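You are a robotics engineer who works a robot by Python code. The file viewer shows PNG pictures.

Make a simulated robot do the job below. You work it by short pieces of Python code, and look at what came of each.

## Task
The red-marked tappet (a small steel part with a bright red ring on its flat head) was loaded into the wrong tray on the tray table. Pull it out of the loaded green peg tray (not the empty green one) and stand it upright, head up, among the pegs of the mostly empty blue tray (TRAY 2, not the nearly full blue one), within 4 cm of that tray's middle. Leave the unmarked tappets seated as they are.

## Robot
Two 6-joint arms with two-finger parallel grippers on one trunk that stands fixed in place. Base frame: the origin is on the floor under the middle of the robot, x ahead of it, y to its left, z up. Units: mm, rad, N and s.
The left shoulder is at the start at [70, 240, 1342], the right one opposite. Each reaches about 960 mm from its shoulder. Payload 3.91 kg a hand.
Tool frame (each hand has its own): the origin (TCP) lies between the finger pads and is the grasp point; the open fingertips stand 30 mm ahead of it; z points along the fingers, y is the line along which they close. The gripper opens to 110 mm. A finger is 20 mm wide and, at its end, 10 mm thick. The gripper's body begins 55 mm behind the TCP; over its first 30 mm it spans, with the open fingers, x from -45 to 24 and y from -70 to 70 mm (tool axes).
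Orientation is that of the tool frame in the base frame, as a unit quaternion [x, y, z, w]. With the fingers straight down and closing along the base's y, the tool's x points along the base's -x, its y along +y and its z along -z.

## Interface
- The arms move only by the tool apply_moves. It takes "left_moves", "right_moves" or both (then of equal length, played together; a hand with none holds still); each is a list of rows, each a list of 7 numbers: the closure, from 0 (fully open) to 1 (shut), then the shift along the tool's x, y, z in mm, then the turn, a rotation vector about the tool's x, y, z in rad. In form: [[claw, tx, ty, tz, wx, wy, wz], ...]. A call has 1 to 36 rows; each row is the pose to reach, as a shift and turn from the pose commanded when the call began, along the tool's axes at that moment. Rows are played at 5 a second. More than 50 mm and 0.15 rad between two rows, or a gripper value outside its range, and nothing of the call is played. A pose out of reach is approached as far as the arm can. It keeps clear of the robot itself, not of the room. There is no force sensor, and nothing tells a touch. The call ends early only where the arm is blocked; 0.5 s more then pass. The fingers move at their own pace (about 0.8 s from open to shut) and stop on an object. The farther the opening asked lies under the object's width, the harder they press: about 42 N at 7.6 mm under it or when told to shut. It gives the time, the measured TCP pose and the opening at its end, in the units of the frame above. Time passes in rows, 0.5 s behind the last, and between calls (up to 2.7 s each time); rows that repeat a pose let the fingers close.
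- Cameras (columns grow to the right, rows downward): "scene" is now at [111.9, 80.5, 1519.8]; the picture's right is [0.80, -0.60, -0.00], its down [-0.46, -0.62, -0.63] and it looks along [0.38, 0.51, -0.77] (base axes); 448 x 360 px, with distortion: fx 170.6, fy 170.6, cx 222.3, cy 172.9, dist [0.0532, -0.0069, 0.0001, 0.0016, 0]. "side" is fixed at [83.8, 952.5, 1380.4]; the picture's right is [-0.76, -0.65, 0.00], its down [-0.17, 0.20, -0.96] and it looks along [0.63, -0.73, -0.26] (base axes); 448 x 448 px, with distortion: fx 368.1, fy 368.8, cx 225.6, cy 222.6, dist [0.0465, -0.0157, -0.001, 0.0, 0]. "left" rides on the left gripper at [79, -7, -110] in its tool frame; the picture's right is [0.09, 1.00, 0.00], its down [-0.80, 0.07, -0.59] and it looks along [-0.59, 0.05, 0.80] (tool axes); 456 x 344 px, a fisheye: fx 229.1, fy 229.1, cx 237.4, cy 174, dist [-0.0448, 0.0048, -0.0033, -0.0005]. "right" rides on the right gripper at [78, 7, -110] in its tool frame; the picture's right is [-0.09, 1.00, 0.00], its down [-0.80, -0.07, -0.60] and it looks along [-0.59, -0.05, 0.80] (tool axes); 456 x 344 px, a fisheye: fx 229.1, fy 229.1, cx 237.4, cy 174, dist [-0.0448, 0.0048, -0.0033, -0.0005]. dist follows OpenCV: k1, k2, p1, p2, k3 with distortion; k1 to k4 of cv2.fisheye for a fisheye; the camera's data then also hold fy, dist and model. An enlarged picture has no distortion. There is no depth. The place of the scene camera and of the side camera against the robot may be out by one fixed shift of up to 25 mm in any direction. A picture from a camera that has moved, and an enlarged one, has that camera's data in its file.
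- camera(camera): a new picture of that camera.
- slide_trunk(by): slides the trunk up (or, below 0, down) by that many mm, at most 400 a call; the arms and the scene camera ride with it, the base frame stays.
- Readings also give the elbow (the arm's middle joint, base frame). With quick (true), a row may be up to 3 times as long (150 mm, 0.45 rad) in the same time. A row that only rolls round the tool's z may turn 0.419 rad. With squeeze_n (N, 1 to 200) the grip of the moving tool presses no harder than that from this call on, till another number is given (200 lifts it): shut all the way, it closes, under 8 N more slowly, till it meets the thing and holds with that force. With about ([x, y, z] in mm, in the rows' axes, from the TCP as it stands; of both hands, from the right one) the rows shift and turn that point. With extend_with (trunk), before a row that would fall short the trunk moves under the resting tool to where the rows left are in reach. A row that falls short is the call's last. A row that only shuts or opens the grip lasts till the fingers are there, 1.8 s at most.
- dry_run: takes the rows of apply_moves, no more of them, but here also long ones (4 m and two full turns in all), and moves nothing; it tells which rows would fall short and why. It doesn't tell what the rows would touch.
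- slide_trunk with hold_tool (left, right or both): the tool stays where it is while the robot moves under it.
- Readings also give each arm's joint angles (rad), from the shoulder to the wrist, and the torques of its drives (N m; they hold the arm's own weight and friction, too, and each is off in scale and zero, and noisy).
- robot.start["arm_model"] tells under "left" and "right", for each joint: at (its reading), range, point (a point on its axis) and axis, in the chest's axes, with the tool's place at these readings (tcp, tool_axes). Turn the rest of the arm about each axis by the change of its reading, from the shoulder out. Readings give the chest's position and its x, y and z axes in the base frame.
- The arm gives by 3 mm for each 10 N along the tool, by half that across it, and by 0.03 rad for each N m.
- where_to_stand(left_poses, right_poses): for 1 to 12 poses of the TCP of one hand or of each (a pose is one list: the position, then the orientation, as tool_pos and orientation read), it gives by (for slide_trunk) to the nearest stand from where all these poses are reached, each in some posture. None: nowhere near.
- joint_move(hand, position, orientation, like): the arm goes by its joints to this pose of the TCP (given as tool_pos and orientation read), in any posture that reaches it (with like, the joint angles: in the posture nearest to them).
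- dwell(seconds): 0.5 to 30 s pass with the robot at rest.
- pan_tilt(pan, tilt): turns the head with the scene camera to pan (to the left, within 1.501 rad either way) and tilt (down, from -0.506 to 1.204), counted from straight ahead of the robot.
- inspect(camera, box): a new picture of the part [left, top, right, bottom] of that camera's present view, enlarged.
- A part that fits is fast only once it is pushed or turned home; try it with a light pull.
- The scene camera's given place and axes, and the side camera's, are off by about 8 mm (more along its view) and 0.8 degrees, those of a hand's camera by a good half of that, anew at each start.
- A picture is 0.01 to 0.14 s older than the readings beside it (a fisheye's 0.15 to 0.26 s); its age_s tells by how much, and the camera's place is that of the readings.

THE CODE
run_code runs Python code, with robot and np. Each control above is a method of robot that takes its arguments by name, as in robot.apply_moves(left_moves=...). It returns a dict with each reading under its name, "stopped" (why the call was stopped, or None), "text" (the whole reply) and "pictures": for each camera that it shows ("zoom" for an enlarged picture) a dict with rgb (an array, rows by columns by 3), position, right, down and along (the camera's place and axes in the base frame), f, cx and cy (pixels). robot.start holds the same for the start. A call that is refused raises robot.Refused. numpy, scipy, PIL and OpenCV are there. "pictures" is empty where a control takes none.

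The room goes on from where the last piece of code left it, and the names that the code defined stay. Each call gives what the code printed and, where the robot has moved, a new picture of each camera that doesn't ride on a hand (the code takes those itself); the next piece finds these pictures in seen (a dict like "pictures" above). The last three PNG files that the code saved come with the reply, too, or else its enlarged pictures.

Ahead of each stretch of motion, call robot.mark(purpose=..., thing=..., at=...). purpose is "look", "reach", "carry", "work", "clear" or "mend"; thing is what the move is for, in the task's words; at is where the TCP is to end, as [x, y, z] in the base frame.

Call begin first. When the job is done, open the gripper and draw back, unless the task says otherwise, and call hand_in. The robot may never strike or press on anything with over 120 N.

Request:
begin()

```text
The code runs in /workdir/runs/start0.
t: 0.0
left_tool_pos: [417.9, 553.2, 1347.8]
left_orientation: [0.0, 1.0, -0.001, -0.001]
left_gripper_width: 110.1
left_joint angles: [0.173, 1.981, 0.0, 1.822, 2.007, -1.639, 0.23]
left_joint torques: [7.94, 18.25, 0.26, -6.47, 0.46, 0.04, 0.18]
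left_elbow: [60.8, 615.5, 1504.1]
right_tool_pos: [450.3, -378.6, 1295.1]
right_orientation: [0.0, 1.0, 0.001, 0.0]
right_gripper_width: 109.9
right_joint angles: [-0.183, 2.557, 0.0, 2.077, 2.431, -0.976, 0.326]
right_joint torques: [9.83, 10.41, 0.83, -3.56, -0.05, 0.01, -0.32]
right_elbow: [152.3, -468.0, 1673.5]
trunk travel left (down, up): [-837.0, 103.0]
chest position: [2.6, 1.0, 1341.0]
chest axes: [[1.0, 0.0, -0.0019], [0.0, 1.0, -0.0007], [0.0019, 0.0007, 1.0]]
head pan, tilt: [0.932, 0.883]
at 0 s; pictures: scene, side
```

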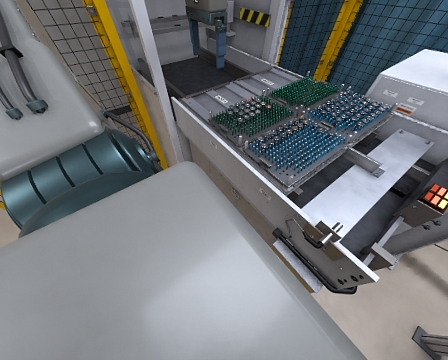

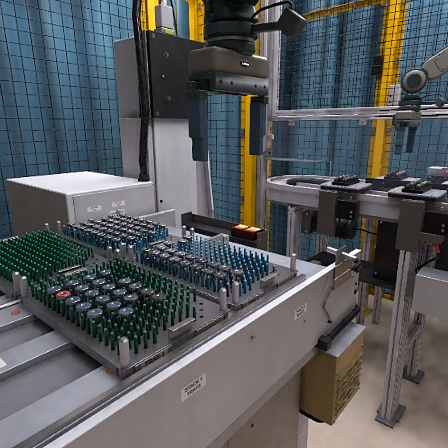

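```python
import numpy as np, cv2
from PIL import Image
print(robot.start.keys())
for k,v in robot.start['pictures'].items():
    print(k,{a:(b if a!='rgb' else b.shape) for a,b in v.items()})
print(robot.start['arm_model'])
z1=robot.inspect(camera='scene',box=[200,60,400,200])
z2=robot.inspect(camera='side',box=[0,200,300,400])
print(z1['text']);print(z2['text'])
```

```text
dict_keys(['stopped', 'text', 't', 'left_tool_pos', 'left_orientation', 'left_gripper_width', 'left_joint angles', 'left_joint torques', 'left_elbow', 'right_tool_pos', 'right_orientation', 'right_gripper_width', 'right_joint angles', 'right_joint torques', 'right_elbow', 'trunk travel left (down, up)', 'chest position', 'chest axes', 'head pan, tilt', 'pictures', 'arm_model'])
scene {'position': array([ 111.9,   80.5, 1519.8]), 'right': array([ 0.8028, -0.5963, -0.0011]), 'down': array([-0.4618, -0.6206, -0.6337]), 'along': array([ 0.3772,  0.5092, -0.7736]), 'f': 170.6, 'cx': 222.3, 'cy': 172.9, 'fy': 170.6, 'dist': array([ 0.0532, -0.0069,  0.0001,  0.0016,  0.    ]), 'model': 'radial', 'age_s': 0.024, 'rgb': (360, 448, 3)}
right {'position': array([ 373. , -372.3, 1404.7]), 'right': array([0.0868, 0.9962, 0.0015]), 'down': array([ 0.8005, -0.0707,  0.5952]), 'along': array([ 0.593 , -0.0504, -0.8036]), 'f': 229.1, 'cx': 237.4, 'cy': 174.0, 'fy': 229.1, 'dist': array([-0.0448,  0.0048, -0.0033, -0.0005]), 'model': 'fisheye', 'age_s': 0.253, 'rgb': (344, 456, 3)}
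left {'position': array([ 337.5,  546.6, 1456.7]), 'right': array([-8.780e-02,  9.961e-01,  2.000e-04]), 'down': array([0.8022, 0.0705, 0.5928]), 'along': array([ 0.5906,  0.0523, -0.8053]), 'f': 229.1, 'cx': 237.4, 'cy': 174.0, 'fy': 229.1, 'dist': array([-0.0448,  0.0048, -0.0033, -0.0005]), 'model': 'fisheye', 'age_s': 0.173, 'rgb': (344, 456, 3)}
side {'position': array([  83.8,  952.5, 1380.4]), 'right': array([-0.7575, -0.6528,  0.    ]), 'down': array([-0.1727,  0.2004, -0.9644]), 'along': array([ 0.6295, -0.7305, -0.2645]), 'f': 368.1, 'cx': 225.6, 'cy': 222.6, 'fy': 368.8, 'dist': array([ 0.0465, -0.0157, -0.001 ,  0.    ,  0.    ]), 'model': 'radial', 'age_s': 0.04, 'rgb': (448, 448, 3)}
{'left': {'at': [0.17244, 1.98043, 0.0, 1.82177, 2.008, -1.63886, 0.23003], 'range': [[-1.15192, 2.96706], [-0.40143, 2.56563], [0.0, 0.0], [0.03491, 2.51327], [-2.86234, 2.86234], [-2.00713, 2.00713], [-3.00197, 3.00197]], 'point': [[67.4, 164.9, 0.9], [67.4, 239.1, 1.0], [59.0, 351.9, 49.3], [58.8, 615.0, 165.6], [174.3, 606.6, 182.1], [412.0, 550.8, 199.4], [412.1, 550.8, 144.4]], 'axis': [[0.0, -1.0, -0.0007], [0.9848, -0.0001, 0.1734], [0.0, 0.0, 0.0], [0.1591, 0.399, -0.9031], [-0.9712, 0.2278, -0.0704], [-0.2282, -0.9736, -0.0015], [-0.0028, -0.0009, 1.0]], 'slides': [False, False, False, False, False, False, False], 'tcp': [412.5, 551.0, 9.4], 'tool_axes': [[-1.0, 0.0003, -0.0028], [0.0003, 1.0, 0.0009], [0.0028, 0.0009, -1.0]]}, 'right': {'at': [-0.18361, 2.55761, 0.0, 2.07747, 2.43194, -0.97599, 0.32707], 'range': [[-1.15192, 2.96706], [-0.40143, 2.56563], [0.0, 0.0], [0.03491, 2.51327], [-2.86234, 2.86234], [-2.00713, 2.00713], [-3.00197, 3.00197]], 'point': [[67.4, -166.7, 0.7], [67.4, -240.9, 0.7], [86.0, -308.8, 101.5], [148.9, -467.2, 333.3], [251.7, -446.0, 281.8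], [444.3, -380.4, 145.7], [444.6, -380.2, 90.7]], 'axis': [[0.0, -1.0, -0.0007], [-0.9835, -0.0001, 0.1807], [0.0, 0.0, 0.0], [0.0996, 0.8339, 0.5429], [0.7868, 0.268, -0.556], [0.3213, -0.947, -0.0017], [0.0044, 0.0033, -1.0]], 'slides': [False, False, False, False, False, False, False], 'tcp': [445.2, -379.8, -44.3], 'tool_axes': [[-1.0, 0.0, -0.0044], [0.0, 1.0, 0.0033], [0.0044, 0.0033, -1.0]]}}
2.34 times; it has an f, cx and cy of its own
1.51 times; it has an f, cx and cy of its own
at 0 s; pictures: 002_zoom.png, 003_zoom.png
```

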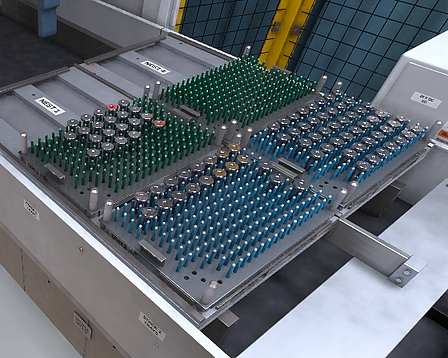

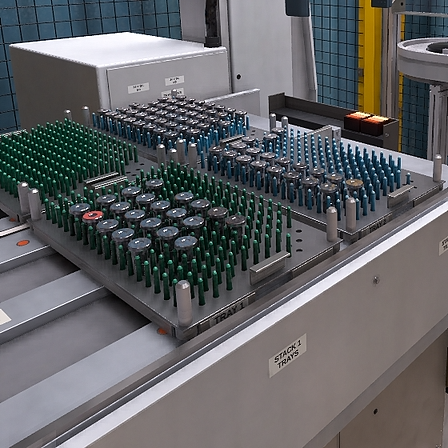

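```python
def save(p,name,s=2):
    im=Image.fromarray(p['rgb']); im=im.resize((im.width*s,im.height*s),Image.LANCZOS); im.save(name)
def info(p): return {a:(b if a!='rgb' else b.shape) for a,b in p.items()}
L0=robot.camera(camera='left')['pictures']['left']
za=robot.inspect(camera='scene',box=[215,85,295,149])['pictures']['zoom']
zb=robot.inspect(camera='side',box=[20,250,170,350])['pictures']['zoom']
save(L0,'L0.png');save(za,'za.png');save(zb,'zb.png')
print(info(L0),info(za),info(zb))
```

```text
{'position': array([ 337.5,  546.6, 1456.7]), 'right': array([-8.780e-02,  9.961e-01,  2.000e-04]), 'down': array([0.8022, 0.0705, 0.5928]), 'along': array([ 0.5906,  0.0523, -0.8053]), 'f': 229.1, 'cx': 237.4, 'cy': 174.0, 'fy': 229.1, 'dist': array([-0.0448,  0.0048, -0.0033, -0.0005]), 'model': 'fisheye', 'age_s': 0.173, 'rgb': (344, 456, 3)} {'position': array([ 111.9,   80.5, 1519.8]), 'right': array([ 0.8028, -0.5963, -0.0011]), 'down': array([-0.4618, -0.6206, -0.6337]), 'along': array([ 0.3772,  0.5092, -0.7736]), 'f': 966.6, 'cx': 41.2, 'cy': 491.8, 'age_s': 0.024, 'rgb': (358, 448, 3)} {'position': array([  83.8,  952.5, 1380.4]), 'right': array([-0.7575, -0.6528,  0.    ]), 'down': array([-0.1727,  0.2004, -0.9644]), 'along': array([ 0.6295, -0.7305, -0.2645]), 'f': 1116.2, 'cx': 615.5, 'cy': -9.0, 'age_s': 0.04, 'rgb': (448, 448, 3)}
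at 0 s; pictures: L0.png, za.png, zb.png
```

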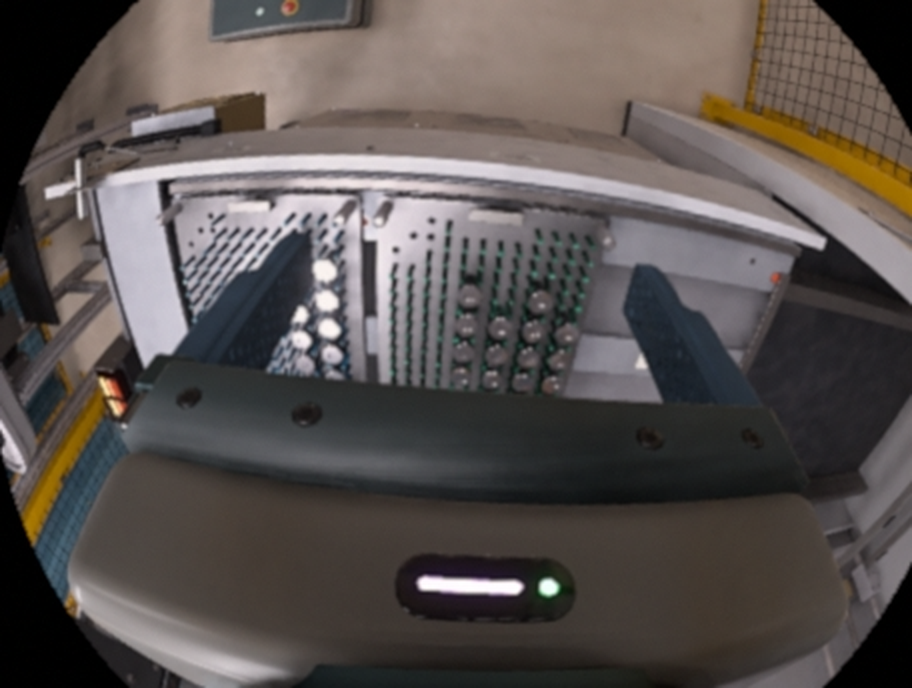

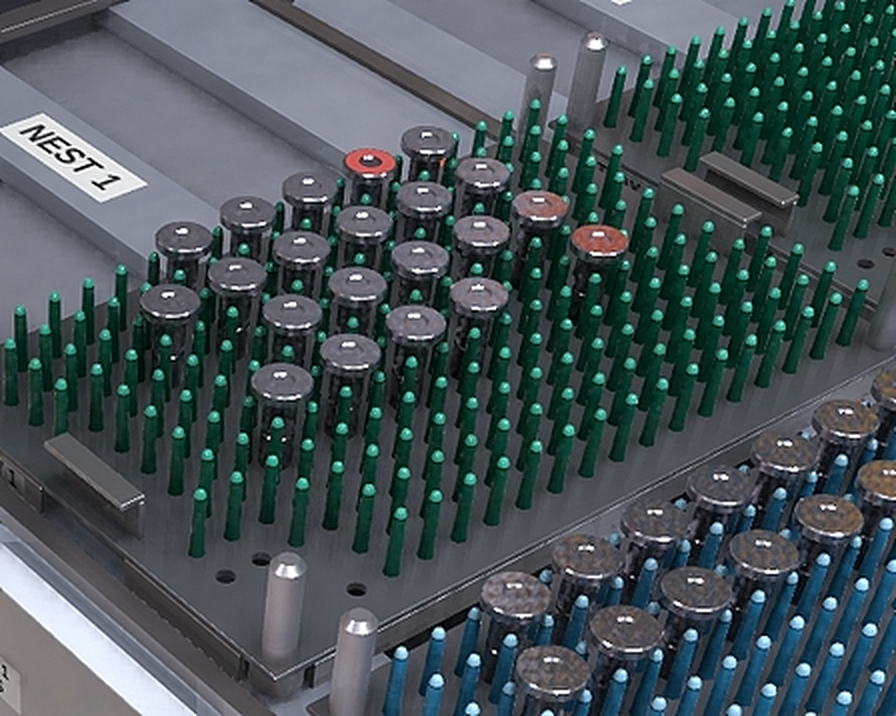

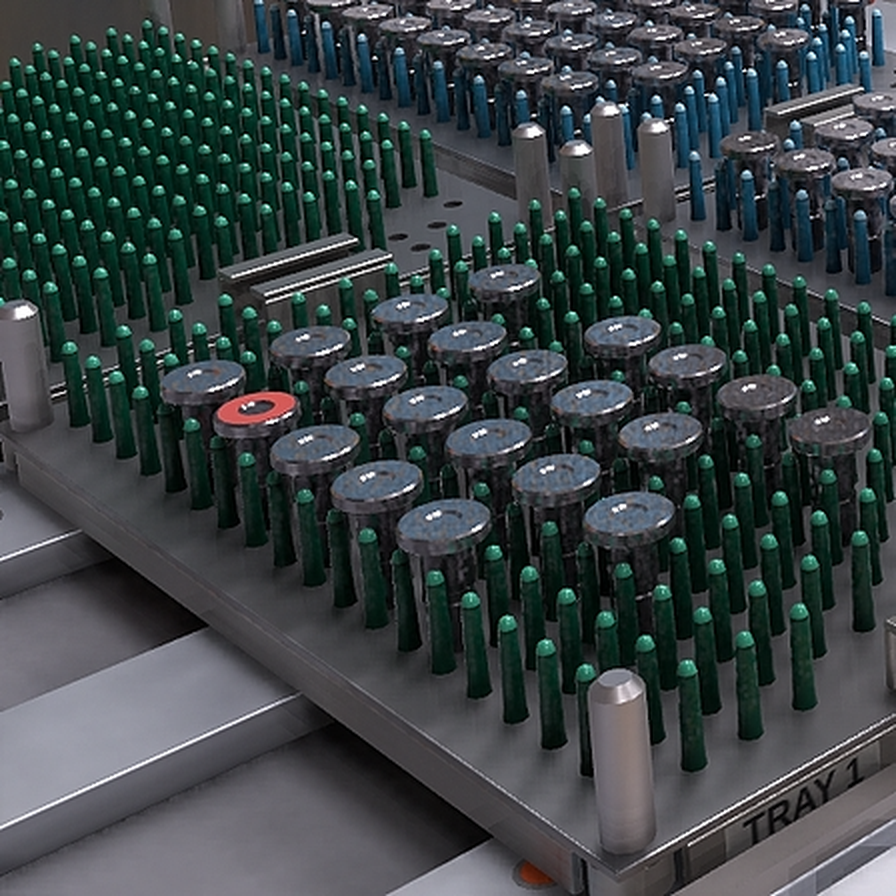

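```python
zc=robot.inspect(camera='scene',box=[240,115,350,195])['pictures']['zoom']
zd=robot.inspect(camera='side',box=[130,225,300,325])['pictures']['zoom']
ze=robot.inspect(camera='side',box=[30,265,105,340])['pictures']['zoom']
save(zc,'zc.png');save(zd,'zd.png');save(ze,'ze.png')
print(info(zc),info(zd),info(ze))
```

```text
{'position': array([ 111.9,   80.5, 1519.8]), 'right': array([ 0.8028, -0.5963, -0.0011]), 'down': array([-0.4618, -0.6206, -0.6337]), 'along': array([ 0.3772,  0.5092, -0.7736]), 'f': 718.4, 'cx': -73.9, 'cy': 253.8, 'age_s': 0.024, 'rgb': (358, 448, 3)} {'position': array([  83.8,  952.5, 1380.4]), 'right': array([-0.7575, -0.6528,  0.    ]), 'down': array([-0.1727,  0.2004, -0.9644]), 'along': array([ 0.6295, -0.7305, -0.2645]), 'f': 972.2, 'cx': 251.7, 'cy': 86.1, 'age_s': 0.04, 'rgb': (448, 448, 3)} {'position': array([  83.8,  952.5, 1380.4]), 'right': array([-0.7575, -0.6528,  0.    ]), 'down': array([-0.1727,  0.2004, -0.9644]), 'along': array([ 0.6295, -0.7305, -0.2645]), 'f': 2217.8, 'cx': 1166.5, 'cy': -252.6, 'age_s': 0.04, 'rgb': (448, 448, 3)}
at 0 s; pictures: zc.png, zd.png, ze.png
```

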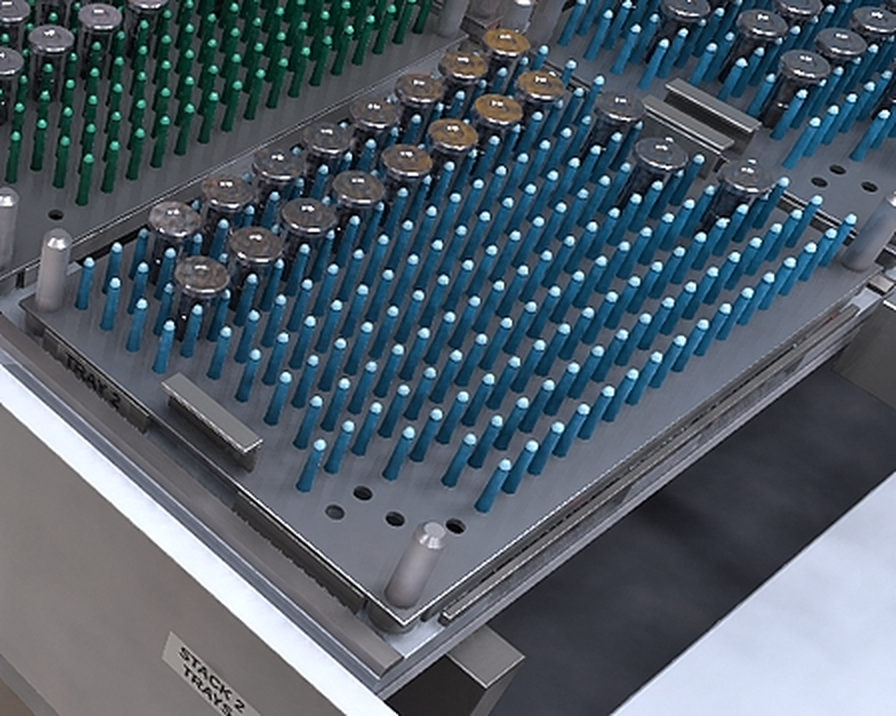

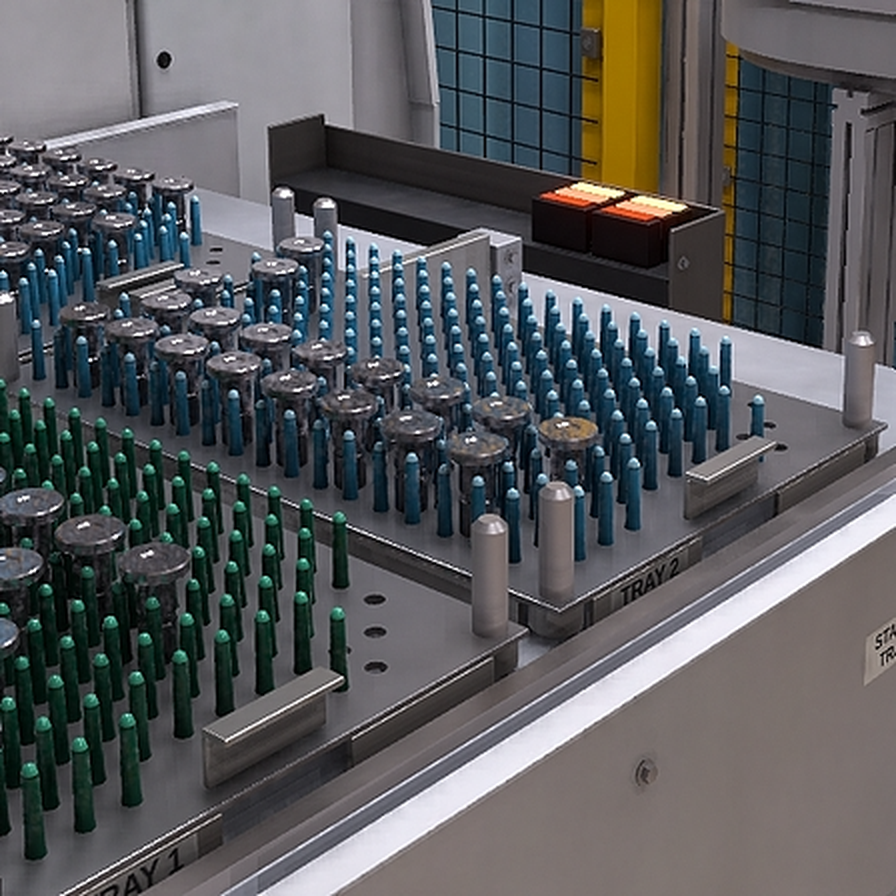

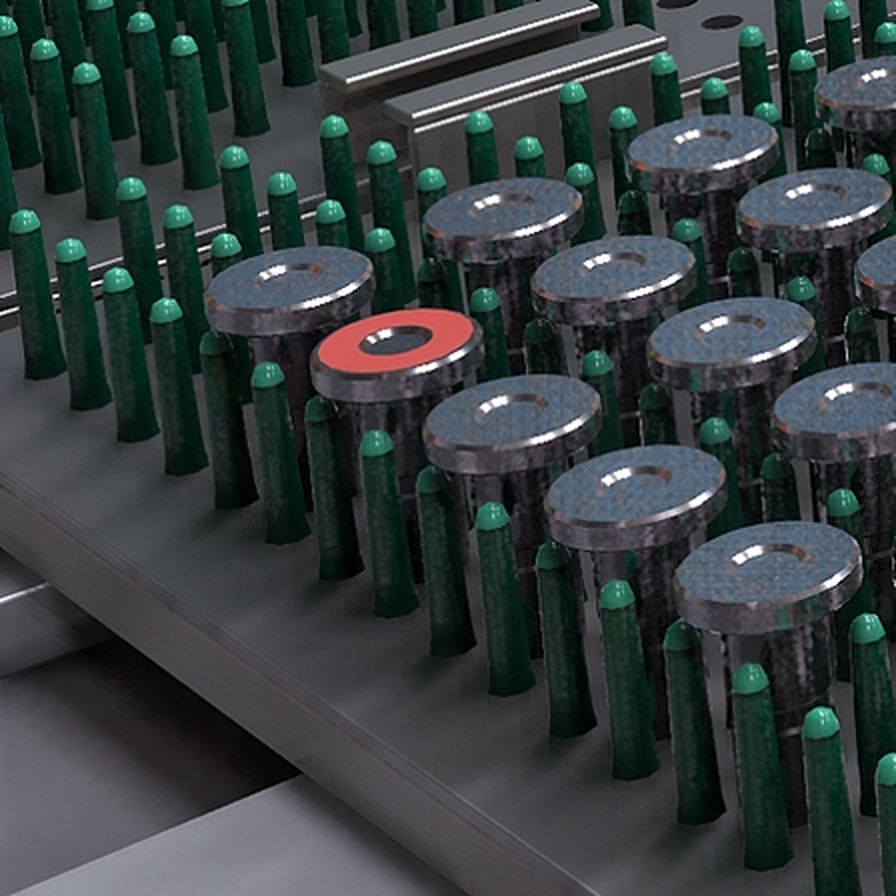

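```python
def ray(p,u,v,s=1):
    u=(u+.5)/s-.5; v=(v+.5)/s-.5
    m=p.get('model')
    if m is None:
        x,y=(u-p['cx'])/p['f'],(v-p['cy'])/p['f']
    else:
        K=np.array([[p['f'],0,p['cx']],[0,p['fy'],p['cy']],[0,0,1.]])
        pt=np.array([[[u,v]]],float)
        x,y=(cv2.fisheye.undistortPoints(pt,K,np.array(p['dist'])) if m=='fisheye' else cv2.undistortPoints(pt,K,np.array(p['dist'])))[0,0]
    d=p['along']+x*p['right']+y*p['down']
    return np.array(p['position'],float),d/np.linalg.norm(d)
def tri(*rays):
    A=np.zeros((3,3));b=np.zeros(3)
    for o,d in rays:
        M=np.eye(3)-np.outer(d,d);A+=M;b+=M@o
    X=np.linalg.solve(A,b)
    return X,[np.linalg.norm(np.cross(X-o,d)) for o,d in rays]
def onz(r,z):
    o,d=r; return o+d*(z-o[2])/d[2]
def proj(p,X,s=1):
    d=np.atleast_2d(np.array(X,float))-p['position']
    c=np.stack([d@p['right'],d@p['down'],d@p['along']],1)
    m=p.get('model')
    if m is None: uv=c[:,:2]/c[:,2:]*p['f']+[p['cx'],p['cy']]
    else:
        K=np.array([[p['f'],0,p['cx']],[0,p['fy'],p['cy']],[0,0,1.]])
        if m=='fisheye': uv=cv2.fisheye.projectPoints(c[None],np.zeros(3),np.zeros(3),K,np.array(p['dist']))[0][0]
        else: uv=cv2.projectPoints(c,np.zeros(3),np.zeros(3),K,np.array(p['dist']))[0][:,0]
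    return (uv+.5)*s-.5
np.set_printoptions(precision=1,suppress=True)
pairs={'red':((369,160),(256,408)),'r1':((428,139),(203,376)),'r3':((309,186),(315,442)),'r4':((246,210),(377,479)),'r5':((183,236),(443,520)),
'b1':((483,172),(310,340)),'b6':((170,299),(629,511)),'d':((282,381),(831,426)),'e':((601,240),(504,277)),
'postFL':((543,63),(15,309)),}
for k,(a,b) in pairs.items():
    print(k,*tri(ray(za,*a,2),ray(zb,*b,2)))
print('green post near/right',*tri(ray(za,288,562,2),ray(zd,489,521,2)))
print('blue post near/left',*tri(ray(zc,56,236,2),ray(zd,555,487,2)))
print('blue post near/left',*tri(ray(za,358,618,2),ray(zd,555,487,2)))
print('blue post near/right',*tri(ray(zc,433,530,2),ray(zd,860,335,2)))
print('blue t',*tri(ray(zc,174,216,2),ray(zd,479,443,2)))
print('blue t',*tri(ray(zc,201,272,2),ray(zd,569,428,2)))
print('blue t',*tri(ray(zc,746,175,2),ray(zd,301,244,2)))
print('blue t',*tri(ray(zc,506,40,2),ray(zd,84,312,2)))
```

```text
red [ 713.9  677.  1078.9] [np.float64(2.754590738812089), np.float64(2.754590738811822)]
r1 [ 749.7  676.4 1078.1] [np.float64(2.62433974701132), np.float64(2.6243397470111804)]
r3 [ 678.2  676.7 1078.8] [np.float64(2.243413703020686), np.float64(2.243413703020932)]
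r4 [ 642.2  677.  1079.3] [np.float64(2.179489954940961), np.float64(2.1794899549405695)]
r5 [ 607.1  677.1 1079. ] [np.float64(2.1435064326696636), np.float64(2.1435064326697586)]
b1 [ 750.2  640.8 1077.6] [np.float64(2.2960997860471575), np.float64(2.2960997860471797)]
b6 [ 571.9  641.5 1079.4] [np.float64(1.977085623756415), np.float64(1.977085623756168)]
d [ 572.3  570.5 1078. ] [np.float64(1.9981295281791178), np.float64(1.998129528179202)]
e [ 751.2  569.4 1076.8] [np.float64(2.509202458592508), np.float64(2.509202458592195)]
postFL [ 842.5  695.4 1080. ] [np.float64(2.059498916248886), np.float64(2.059498916249324)]
green post near/right [ 498.6  480.4 1081.8] [np.float64(1.2152816781444444), np.float64(1.2152816781447666)]
blue post near/left [ 498.4  443.4 1081.7] [np.float64(0.7662614700948391), np.float64(0.766261470094676)]
blue post near/left [ 498.8  443.1 1081.6] [np.float64(0.8916204777254126), np.float64(0.8916204777254549)]
blue post near/right [ 500.2  225.4 1080. ] [np.float64(1.0119840451362636), np.float64(1.011984045136071)]
blue t [ 554.7  422.9 1077.8] [np.float64(2.145220199131136), np.float64(2.145220199131087)]
blue t [ 537.5  387.7 1077.3] [np.float64(1.7330032372977864), np.float64(1.733003237297744)]
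blue t [ 806.3  279.9 1074.2] [np.float64(2.1949823371405883), np.float64(2.1949823371405017)]
blue t [ 805.1  422.6 1075.5] [np.float64(3.0400699572734418), np.float64(3.040069957273453)]
at 0 s; pictures: none, as the robot has not moved
```

```python
zf=robot.inspect(camera='side',box=[180,70,280,170])['pictures']['zoom']
zg=robot.inspect(camera='scene',box=[170,0,260,72])['pictures']['zoom']
zh=robot.inspect(camera='left',box=[170,90,330,210])['pictures']['zoom']
save(zf,'zf.png');save(zg,'zg.png');save(zh,'zh.png')
print(info(zf),info(zg),info(zh))
from scipy.spatial.transform import Rotation as R
P0=np.array(robot.start['left_tool_pos']);R0=R.from_quat(robot.start['left_orientation'])
for sy in (1,-1):
    pts=[P0+R0.apply([sx*10,sy*yy,30]) for sx in (1,-1) for yy in (55,65)]
    print(sy,proj(zf,pts,2),proj(zg,pts,2),proj(zh,pts,2),proj(L0,pts,2))
```

```text
{'position': array([  83.8,  952.5, 1380.4]), 'right': array([-0.8, -0.7,  0. ]), 'down': array([-0.2,  0.2, -1. ]), 'along': array([ 0.6, -0.7, -0.3]), 'f': 1653.1, 'cx': 204.3, 'cy': 680.7, 'age_s': 0.04, 'rgb': (448, 448, 3)} {'position': array([ 111.9,   80.5, 1519.8]), 'right': array([ 0.8, -0.6, -0. ]), 'down': array([-0.5, -0.6, -0.6]), 'along': array([ 0.4,  0.5, -0.8]), 'f': 866.5, 'cx': 260.7, 'cy': 850.7, 'age_s': 0.024, 'rgb': (358, 448, 3)} {'position': array([ 337.5,  546.6, 1456.7]), 'right': array([-0.1,  1. ,  0. ]), 'down': array([0.8, 0.1, 0.6]), 'along': array([ 0.6,  0.1, -0.8]), 'f': 585.3, 'cx': 188.0, 'cy': 299.6, 'age_s': 0.173, 'rgb': (456, 456, 3)}
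1 [[264.4 910.1]
 [215.7 917.4]
 [164.8 898.6]
 [115.9 905.5]] [[273.8 616.7]
 [257.1 607.1]
 [328.4 602.4]
 [311.4 593.1]] [[788.1 438.1]
 [860.9 443.8]
 [747.  560.8]
 [814.8 565.7]] [[628.5 288.4]
 [652.8 291.4]
 [615.1 333.8]
 [638.5 335.8]]
-1 [[715.2 842.6]
 [749.8 837.4]
 [619.7 834.2]
 [654.8 829.2]] [[481.4 735.5]
 [502.7 747.7]
 [539.  717.8]
 [560.6 729.6]] [[ -46.5  372.6]
 [-125.6  366.3]
 [ -28.3  504.4]
 [-101.6  499.1]] [[319.2 264.7]
 [293.3 263.9]
 [323.8 312.9]
 [299.2 311.5]]
at 0 s; pictures: zf.png, zg.png, zh.png
```

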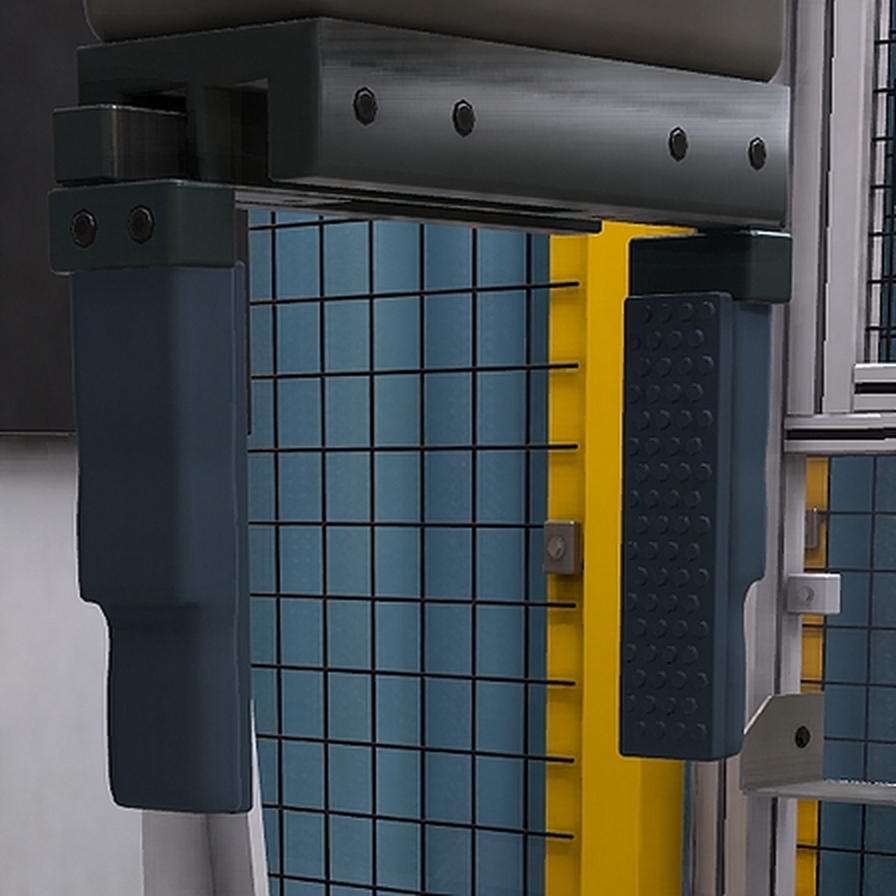

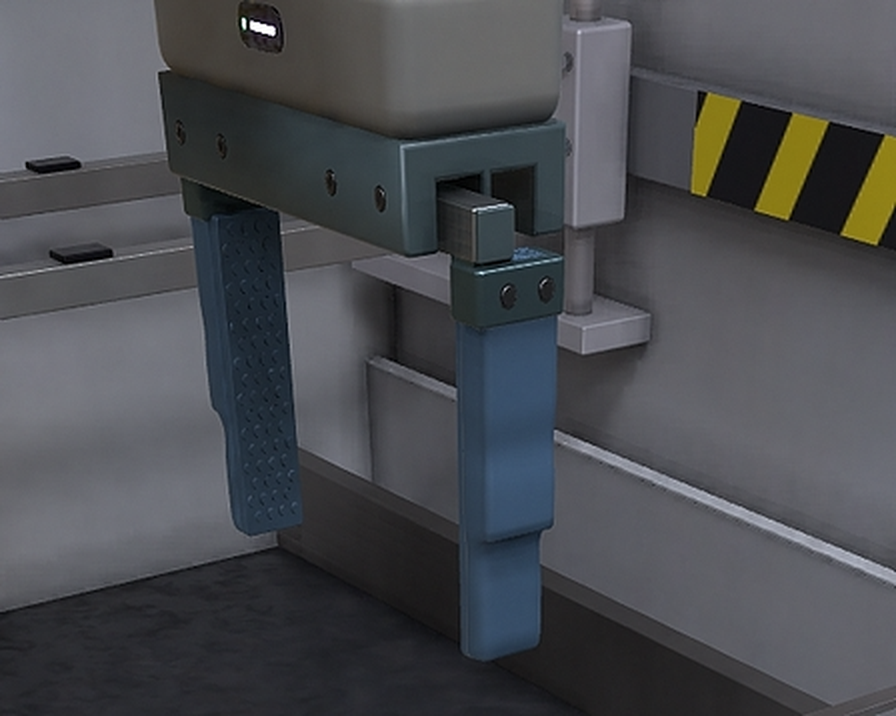

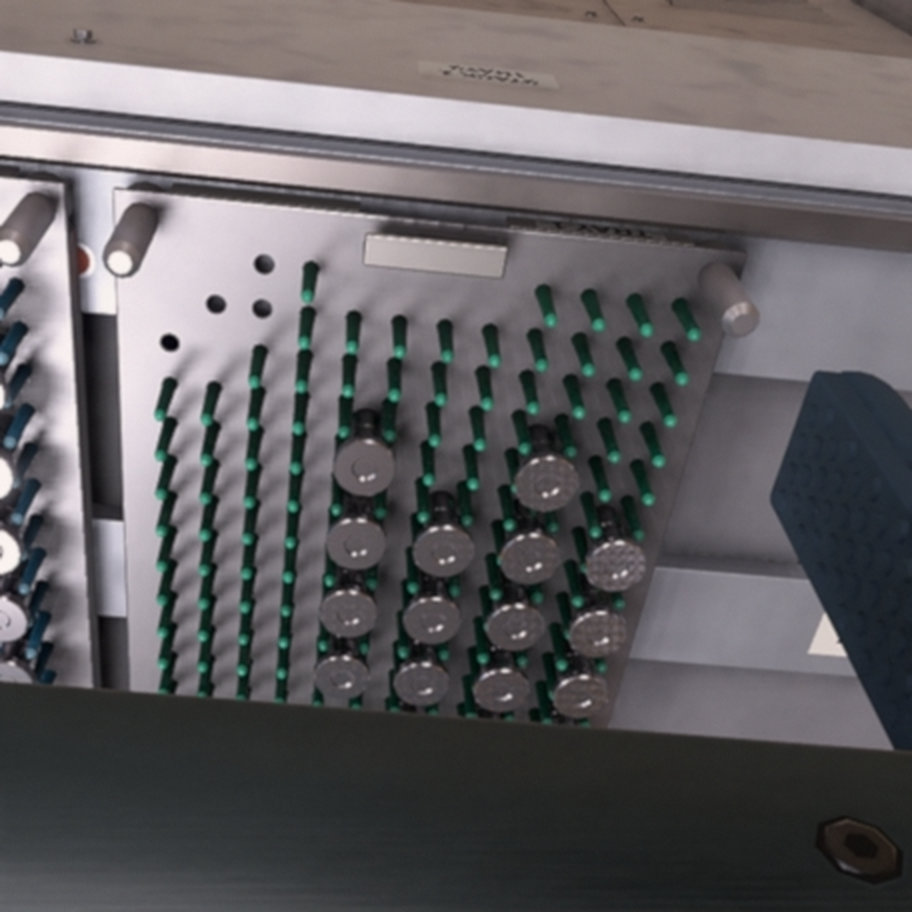

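```python
from scipy.optimize import least_squares
np.set_printoptions(precision=2,suppress=True,linewidth=160)
# more enlargements of the resting views for sub-pixel work
zi=robot.inspect(camera='left',box=[280,110,360,190])['pictures']['zoom']
zj=robot.inspect(camera='left',box=[110,95,190,175])['pictures']['zoom']
zk=robot.inspect(camera='left',box=[215,130,295,210])['pictures']['zoom']
save(zi,'zi.png');save(zj,'zj.png');save(zk,'zk.png')
for sy,z in ((1,zi),(-1,zj)):
    pts=[P0+R0.apply([sx*10,sy*yy,30]) for sx in (1,-1) for yy in (55,65)]
    print(sy,proj(z,pts,2),z['f'])
for X in [(714,677,1079),(714,677,1062)]:
    print(robot.where_to_stand(left_poses=[[X[0],X[1],X[2]+24,0,1,0,0]])['text'])
```

```text
1 [[340.56 426.  ]
 [470.55 436.21]
 [267.08 645.11]
 [388.2  653.9 ]] 1045.8
-1 [[612.16 478.39]
 [477.91 467.84]
 [642.99 702.1 ]
 [518.65 693.07]] 992.9
by: None
by: None
at 0 s; pictures: scene, side, zi.png, zj.png, zk.png
```

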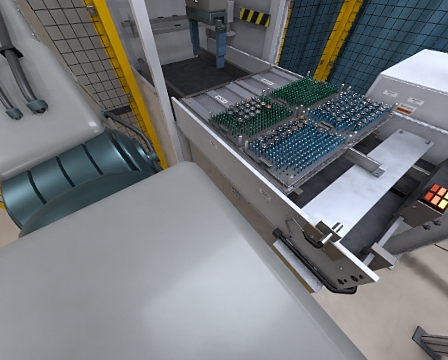

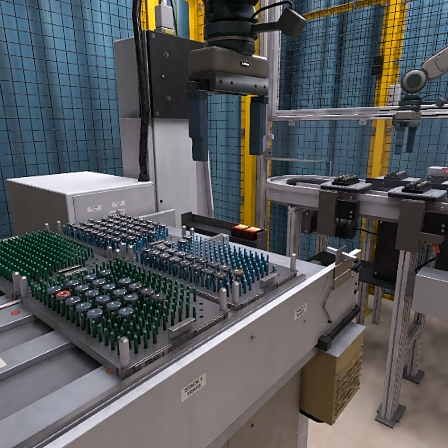

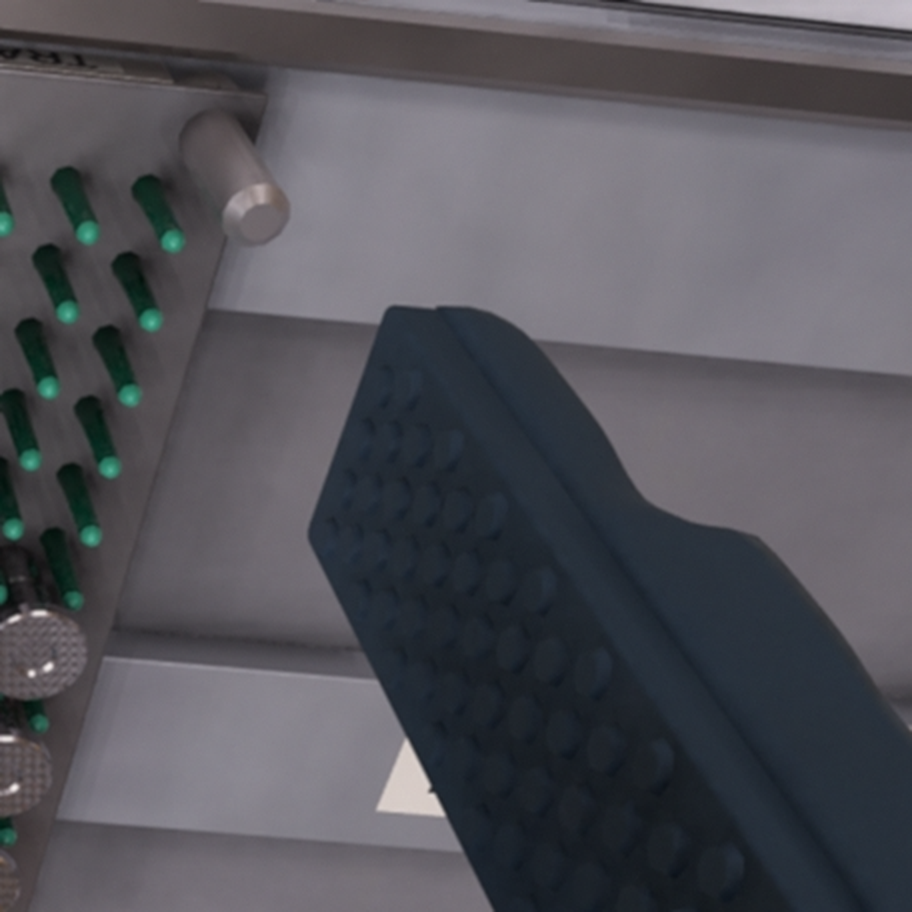

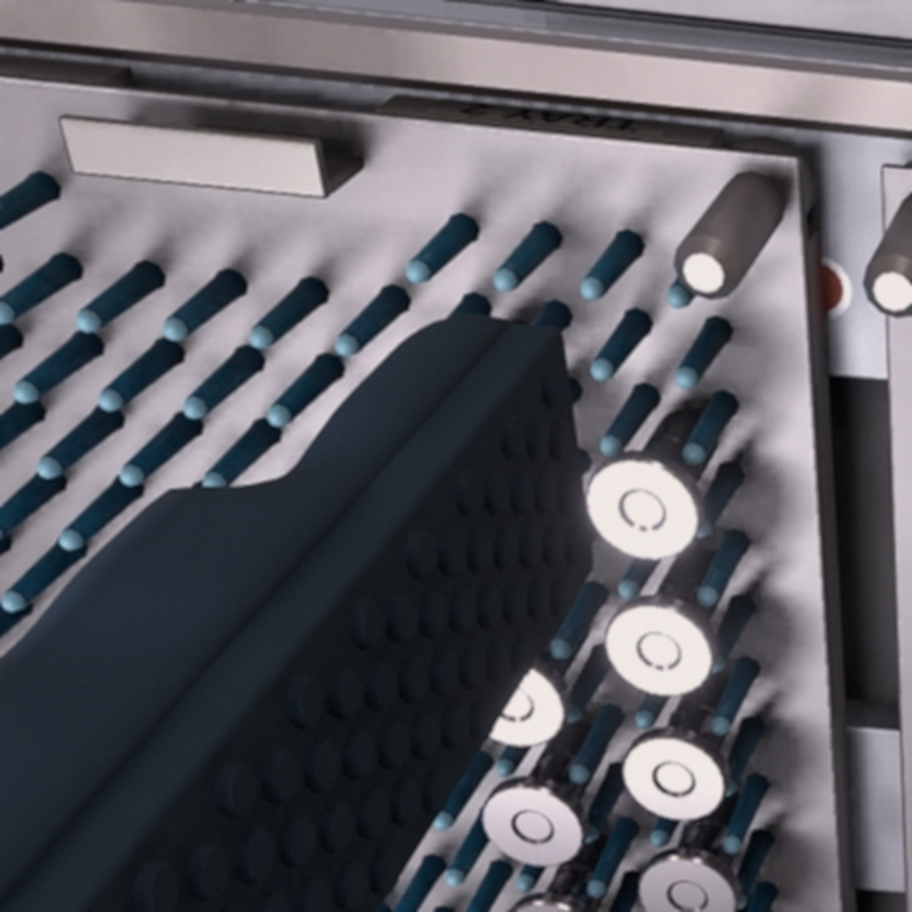

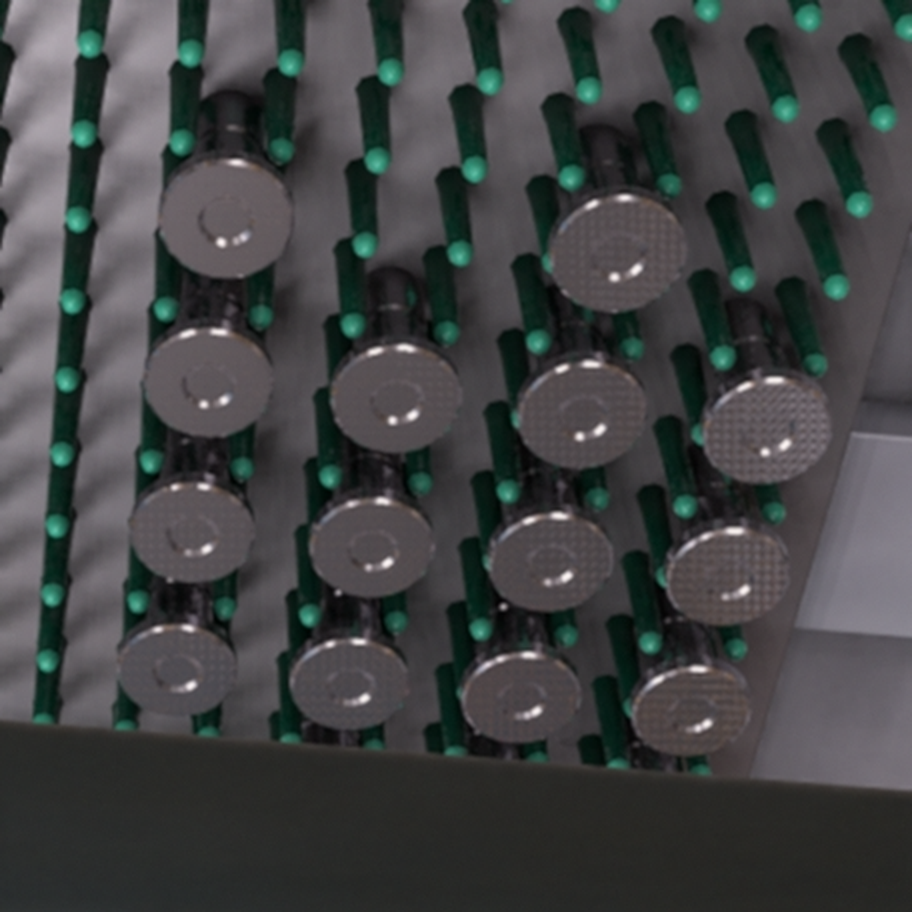

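```python
Rr0=robot.camera(camera='right')['pictures']['right']
ri=robot.inspect(camera='right',box=[280,110,360,190])['pictures']['zoom']
rj=robot.inspect(camera='right',box=[110,95,190,175])['pictures']['zoom']
save(Rr0,'R0.png');save(ri,'ri.png');save(rj,'rj.png')
PR=np.array(robot.start['right_tool_pos']);RR=R.from_quat(robot.start['right_orientation'])
for sy,z in ((1,ri),(-1,rj)):
    pts=[PR+RR.apply([sx*10,sy*yy,30]) for sx in (1,-1) for yy in (55,65)]
    print(sy,proj(z,pts,2),z['f'])
```

```text
1 [[363.26 258.77]
 [505.72 247.42]
 [330.05 499.74]
 [461.9  490.01]] 1045.8
-1 [[621.47 544.57]
 [496.85 554.5 ]
 [692.36 757.45]
 [576.33 766.01]] 992.9
at 0 s; pictures: R0.png, ri.png, rj.png
```

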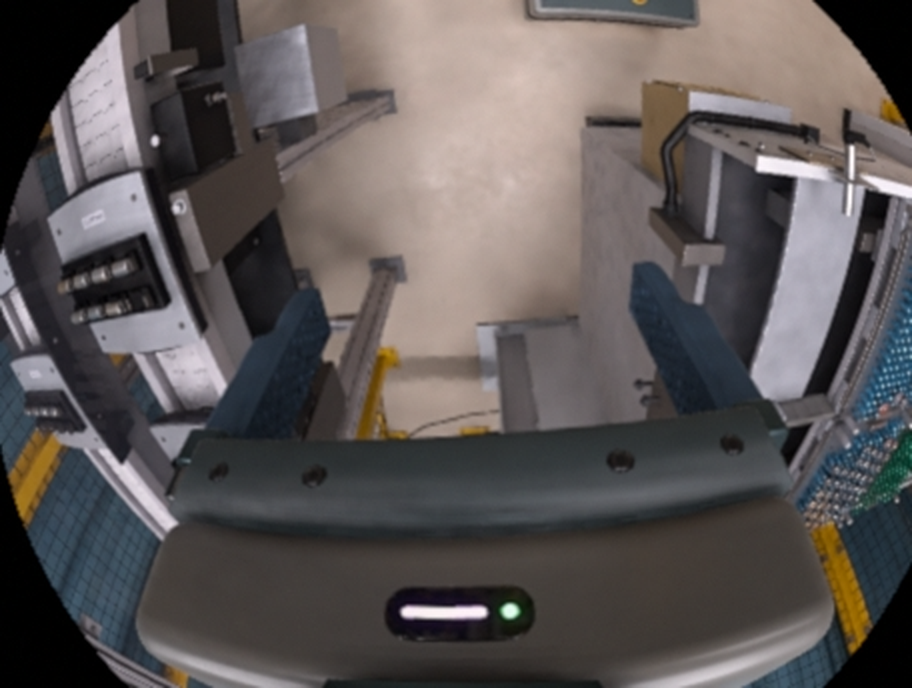

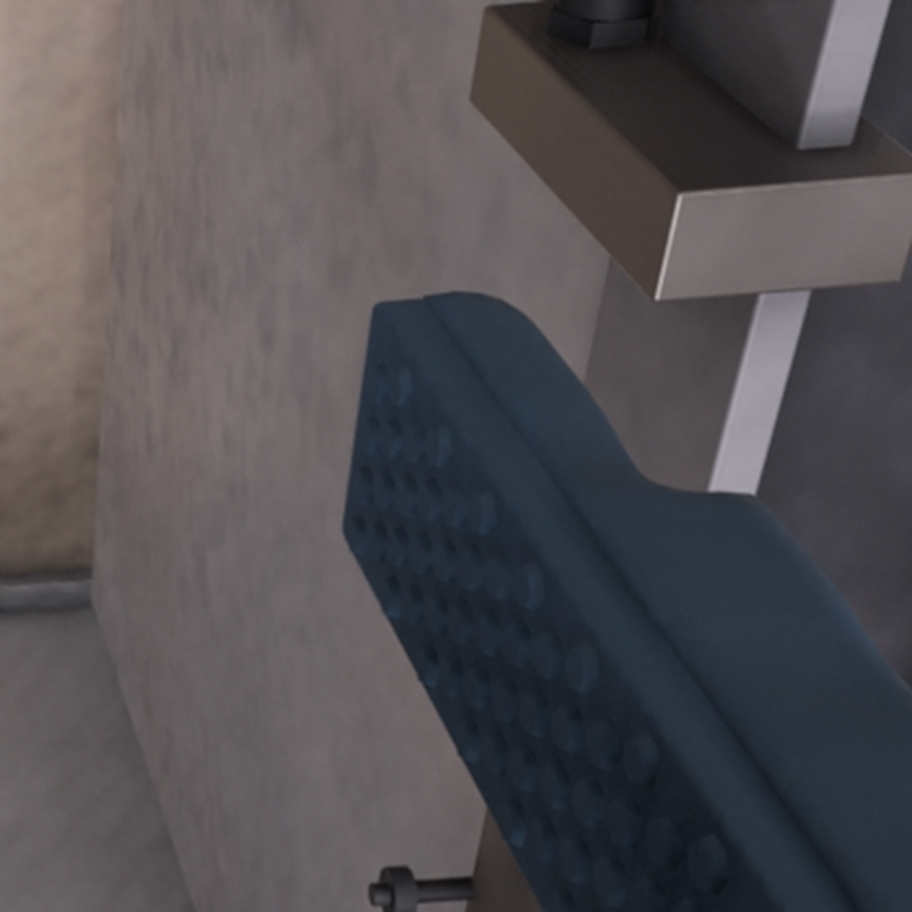

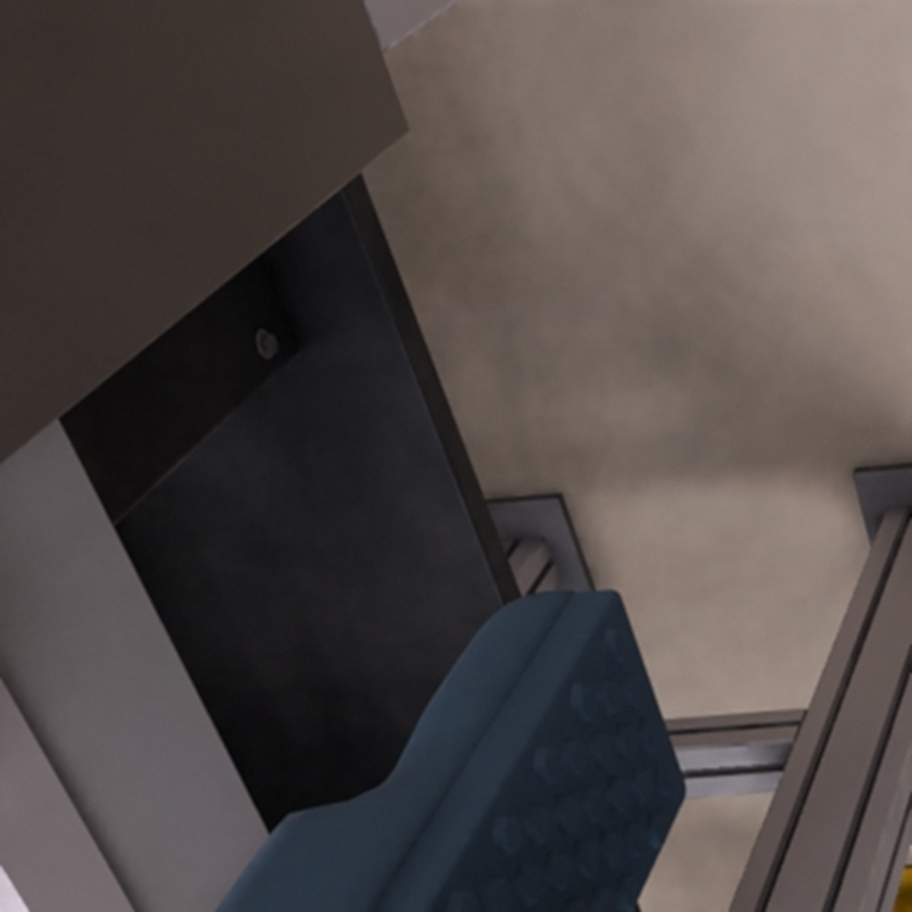

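```python
def camfix(p,name,C,tool=None):
    """corrected picture data. C[name]=(dpos3,drot3) in the camera's own axes"""
    A=np.stack([p['right'],p['down'],p['along']],1)
    U,_,Vt=np.linalg.svd(A);A=U@Vt
    d=C[name]
    pos=np.array(p['position'],float)+A@d[:3]
    if name!='left': pos=pos+C['shift']
    A2=A@R.from_rotvec(d[3:]).as_matrix()
    q=dict(p);q['position']=pos;q['right'],q['down'],q['along']=A2.T
    return q
T0=(P0,R0)
# observations: (picture, camera, key, u, v, sigma)
obs=[]
def add(p,c,L,sig):
    for k,u,v in L: obs.append((p,c,k,u,v,sig))
G=lambda i,j:('G',i,j)   # head of green tray, in tappet pitches from the red one
add(za,'scene',[(G(0,0),369,160),(G(1,0),428,139),(G(-1,0),309,186),(G(-2,0),246,210),(G(-3,0),183,236),(G(1,-1),483,172),(G(-4,-1),170,299),(G(-4,-3),282,381),(G(1,-3),601,240),(G(-3,-3),350,351),(G(-2,-3),415,323),(G(-1,-3),478,295),(('P','gnr'),288,562),(('P','bnl'),358,618),(('P','gfl'),543,61)],1.5)
add(zb,'side',[(G(0,0),256,408),(G(1,0),203,376),(G(-1,0),315,442),(G(-2,0),377,479),(G(-3,0),443,520),(G(1,-1),310,340),(G(-4,-1),629,511),(G(-4,-3),831,426),(G(1,-3),504,277),(G(-3,-3),757,391),(G(-2,-3),687,361),(G(-1,-3),623,332),(('P','gfl'),15,309),(('P','gnl'),616,678)],1.5)
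add(zd,'side',[(('P','gnr'),489,521),(('P','bnl'),555,487),(('P','bnr'),860,335),(('P','t1'),479,443),(('P','t2'),569,428),(('P','t3'),301,244),(('P','t4'),84,312)],1.5)
add(zc,'scene',[(('P','bnl'),56,236),(('P','bnr'),433,530),(('P','t1'),174,216),(('P','t2'),201,272),(('P','t3'),746,175),(('P','t4'),506,40)],1.5)
add(zk,'left',[(G(-4,-3),226,219),(G(-3,-3),208,383),(G(-2,-3),192,533),(G(-1,-3),177,671),(G(-4,-1),619,253),(G(-3,0),767,430),(G(-2,0),728,577),(G(-1,0),691,711),(G(-3,-2),396,399),(G(-3,-1),583,414)],2)
add(zi,'left',[(('P','gnl'),259,220),(('F',10,55),386,305),(('F',-10,55),307,535)],2.5)
add(zj,'left',[(('P','bnl'),704,274),(('P','gnr'),893,292),(('P','t1'),642,510),(('F',10,-55),561,327),(('F',-10,-55),594,566)],2.5)
add(zf,'side',[(('F',10,55),252,811),(('F',-10,-55),619,754),(('F',10,-55),713,760),(('S',0),365,105),(('S',1),463,117),(('S',2),679,144),(('S',3),757,152)],2.5)
add(zg,'scene',[(('F',10,55),249,536),(('F',-10,55),303,526),(('F',10,-55),461,653),(('S',0),180,131),(('S',1),222,146),(('S',2),331,183),(('S',3),380,197)],2.5)
add(L0,'left',[(('S',3),188,398),(('S',2),306,413),(('S',1),650,438),(('S',0),752,438)],2)
Pn=sorted({o[2][1] for o in obs if o[2][0]=='P'})
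Pinit={'gnr':(498,480,1082),'bnl':(498,443,1082),'gfl':(842,695,1080),'gnl':(498,695,1082),'bnr':(500,225,1080),'t1':(555,423,1078),'t2':(537,388,1078),'t3':(806,280,1075),'t4':(805,423,1076)}
def unpack(x):
    C={'scene':x[0:6],'side':x[6:12],'left':x[12:18],'shift':x[18:21]}
    g=x[21:26];s=x[26:30];P={n:x[30+3*i:33+3*i] for i,n in enumerate(Pn)}
    return C,g,s,P
def point(k,g,s,P):
    if k[0]=='G':
        c,sn=np.cos(g[3]),np.sin(g[3]);a,b=k[1]*g[4],k[2]*g[4]
        return np.array([g[0]+c*a-sn*b,g[1]+sn*a+c*b,g[2]])
    if k[0]=='P': return P[k[1]]
    if k[0]=='F': return P0+R0.apply([k[1],k[2],30])
    if k[0]=='S': return P0+R0.apply([s[0],[s[1],s[2],-s[2],-s[1]][k[1]],s[3]])
def res(x):
    C,g,s,P=unpack(x);r=[];cache={}
    for p,c,k,u,v,sig in obs:
        if id(p) not in cache: cache[id(p)]=camfix(p,c,C)
        r+=list((proj(cache[id(p)],point(k,g,s,P),2)[0]-[u,v])/sig)
    r+=list(C['scene']/[6,6,12,.012,.012,.012])+list(C['side']/[6,6,12,.012,.012,.012])+list(C['left']/[5,5,9,.008,.008,.008])+list(C['shift']/14)
    return np.array(r)
x0=np.r_[np.zeros(21),714,677,1070,0,35.7,24,55,30,-70,np.concatenate([Pinit[n] for n in Pn])]
sol=least_squares(res,x0,x_scale='jac')
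C,g,s,P=unpack(sol.x)
np.set_printoptions(precision=4)
print(C,g,s,P,sep='\n');print('rms',np.sqrt(np.mean(sol.fun**2)))
cov=np.linalg.inv(sol.jac.T@sol.jac);print(np.sqrt(np.diag(cov))[21:26])
for o,r in zip(obs,sol.fun[:2*len(obs)].reshape(-1,2)):
    if np.abs(r).max()>1.5: print(o[1],o[2],r*o[5])
```

```text
{'scene': array([ 1.0575, -1.4227,  6.3308, -0.003 ,  0.0071, -0.0072]), 'side': array([ 2.2872,  2.566 ,  2.6046,  0.0098, -0.0024,  0.0005]), 'left': array([ 0.1448,  7.5877,  9.7089, -0.0052,  0.0025, -0.0135]), 'shift': array([  1.838 ,  -2.1578, -16.1745])}
[ 717.925   670.0916 1062.9546    0.0012   35.4497]
[ 23.1951  45.2329  24.9242 -62.7337]
{'bnl': array([ 502.4731,  436.4238, 1067.6538]), 'bnr': array([ 503.1652,  221.3973, 1068.7584]), 'gfl': array([ 845.6045,  689.6049, 1065.8774]), 'gnl': array([ 501.8319,  688.9135, 1067.8161]), 'gnr': array([ 502.6404,  473.4199, 1067.3746]), 't1': array([ 558.1939,  417.0477, 1064.3314]), 't2': array([ 540.8414,  381.8695, 1064.2081]), 't3': array([ 807.7125,  276.2921, 1063.7431]), 't4': array([ 807.2012,  417.7552, 1063.4118])}
rms 0.5915078059616415
[1.5335 0.8017 1.1828 0.0021 0.1433]
left ('F', 10, 55) [ 1.4045 -6.4208]
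left ('F', -10, 55) [-4.649   4.5528]
left ('F', 10, -55) [-0.1039 -4.033 ]
left ('F', -10, -55) [0.8925 6.4909]
at 0 s; pictures: none, as the robot has not moved
```

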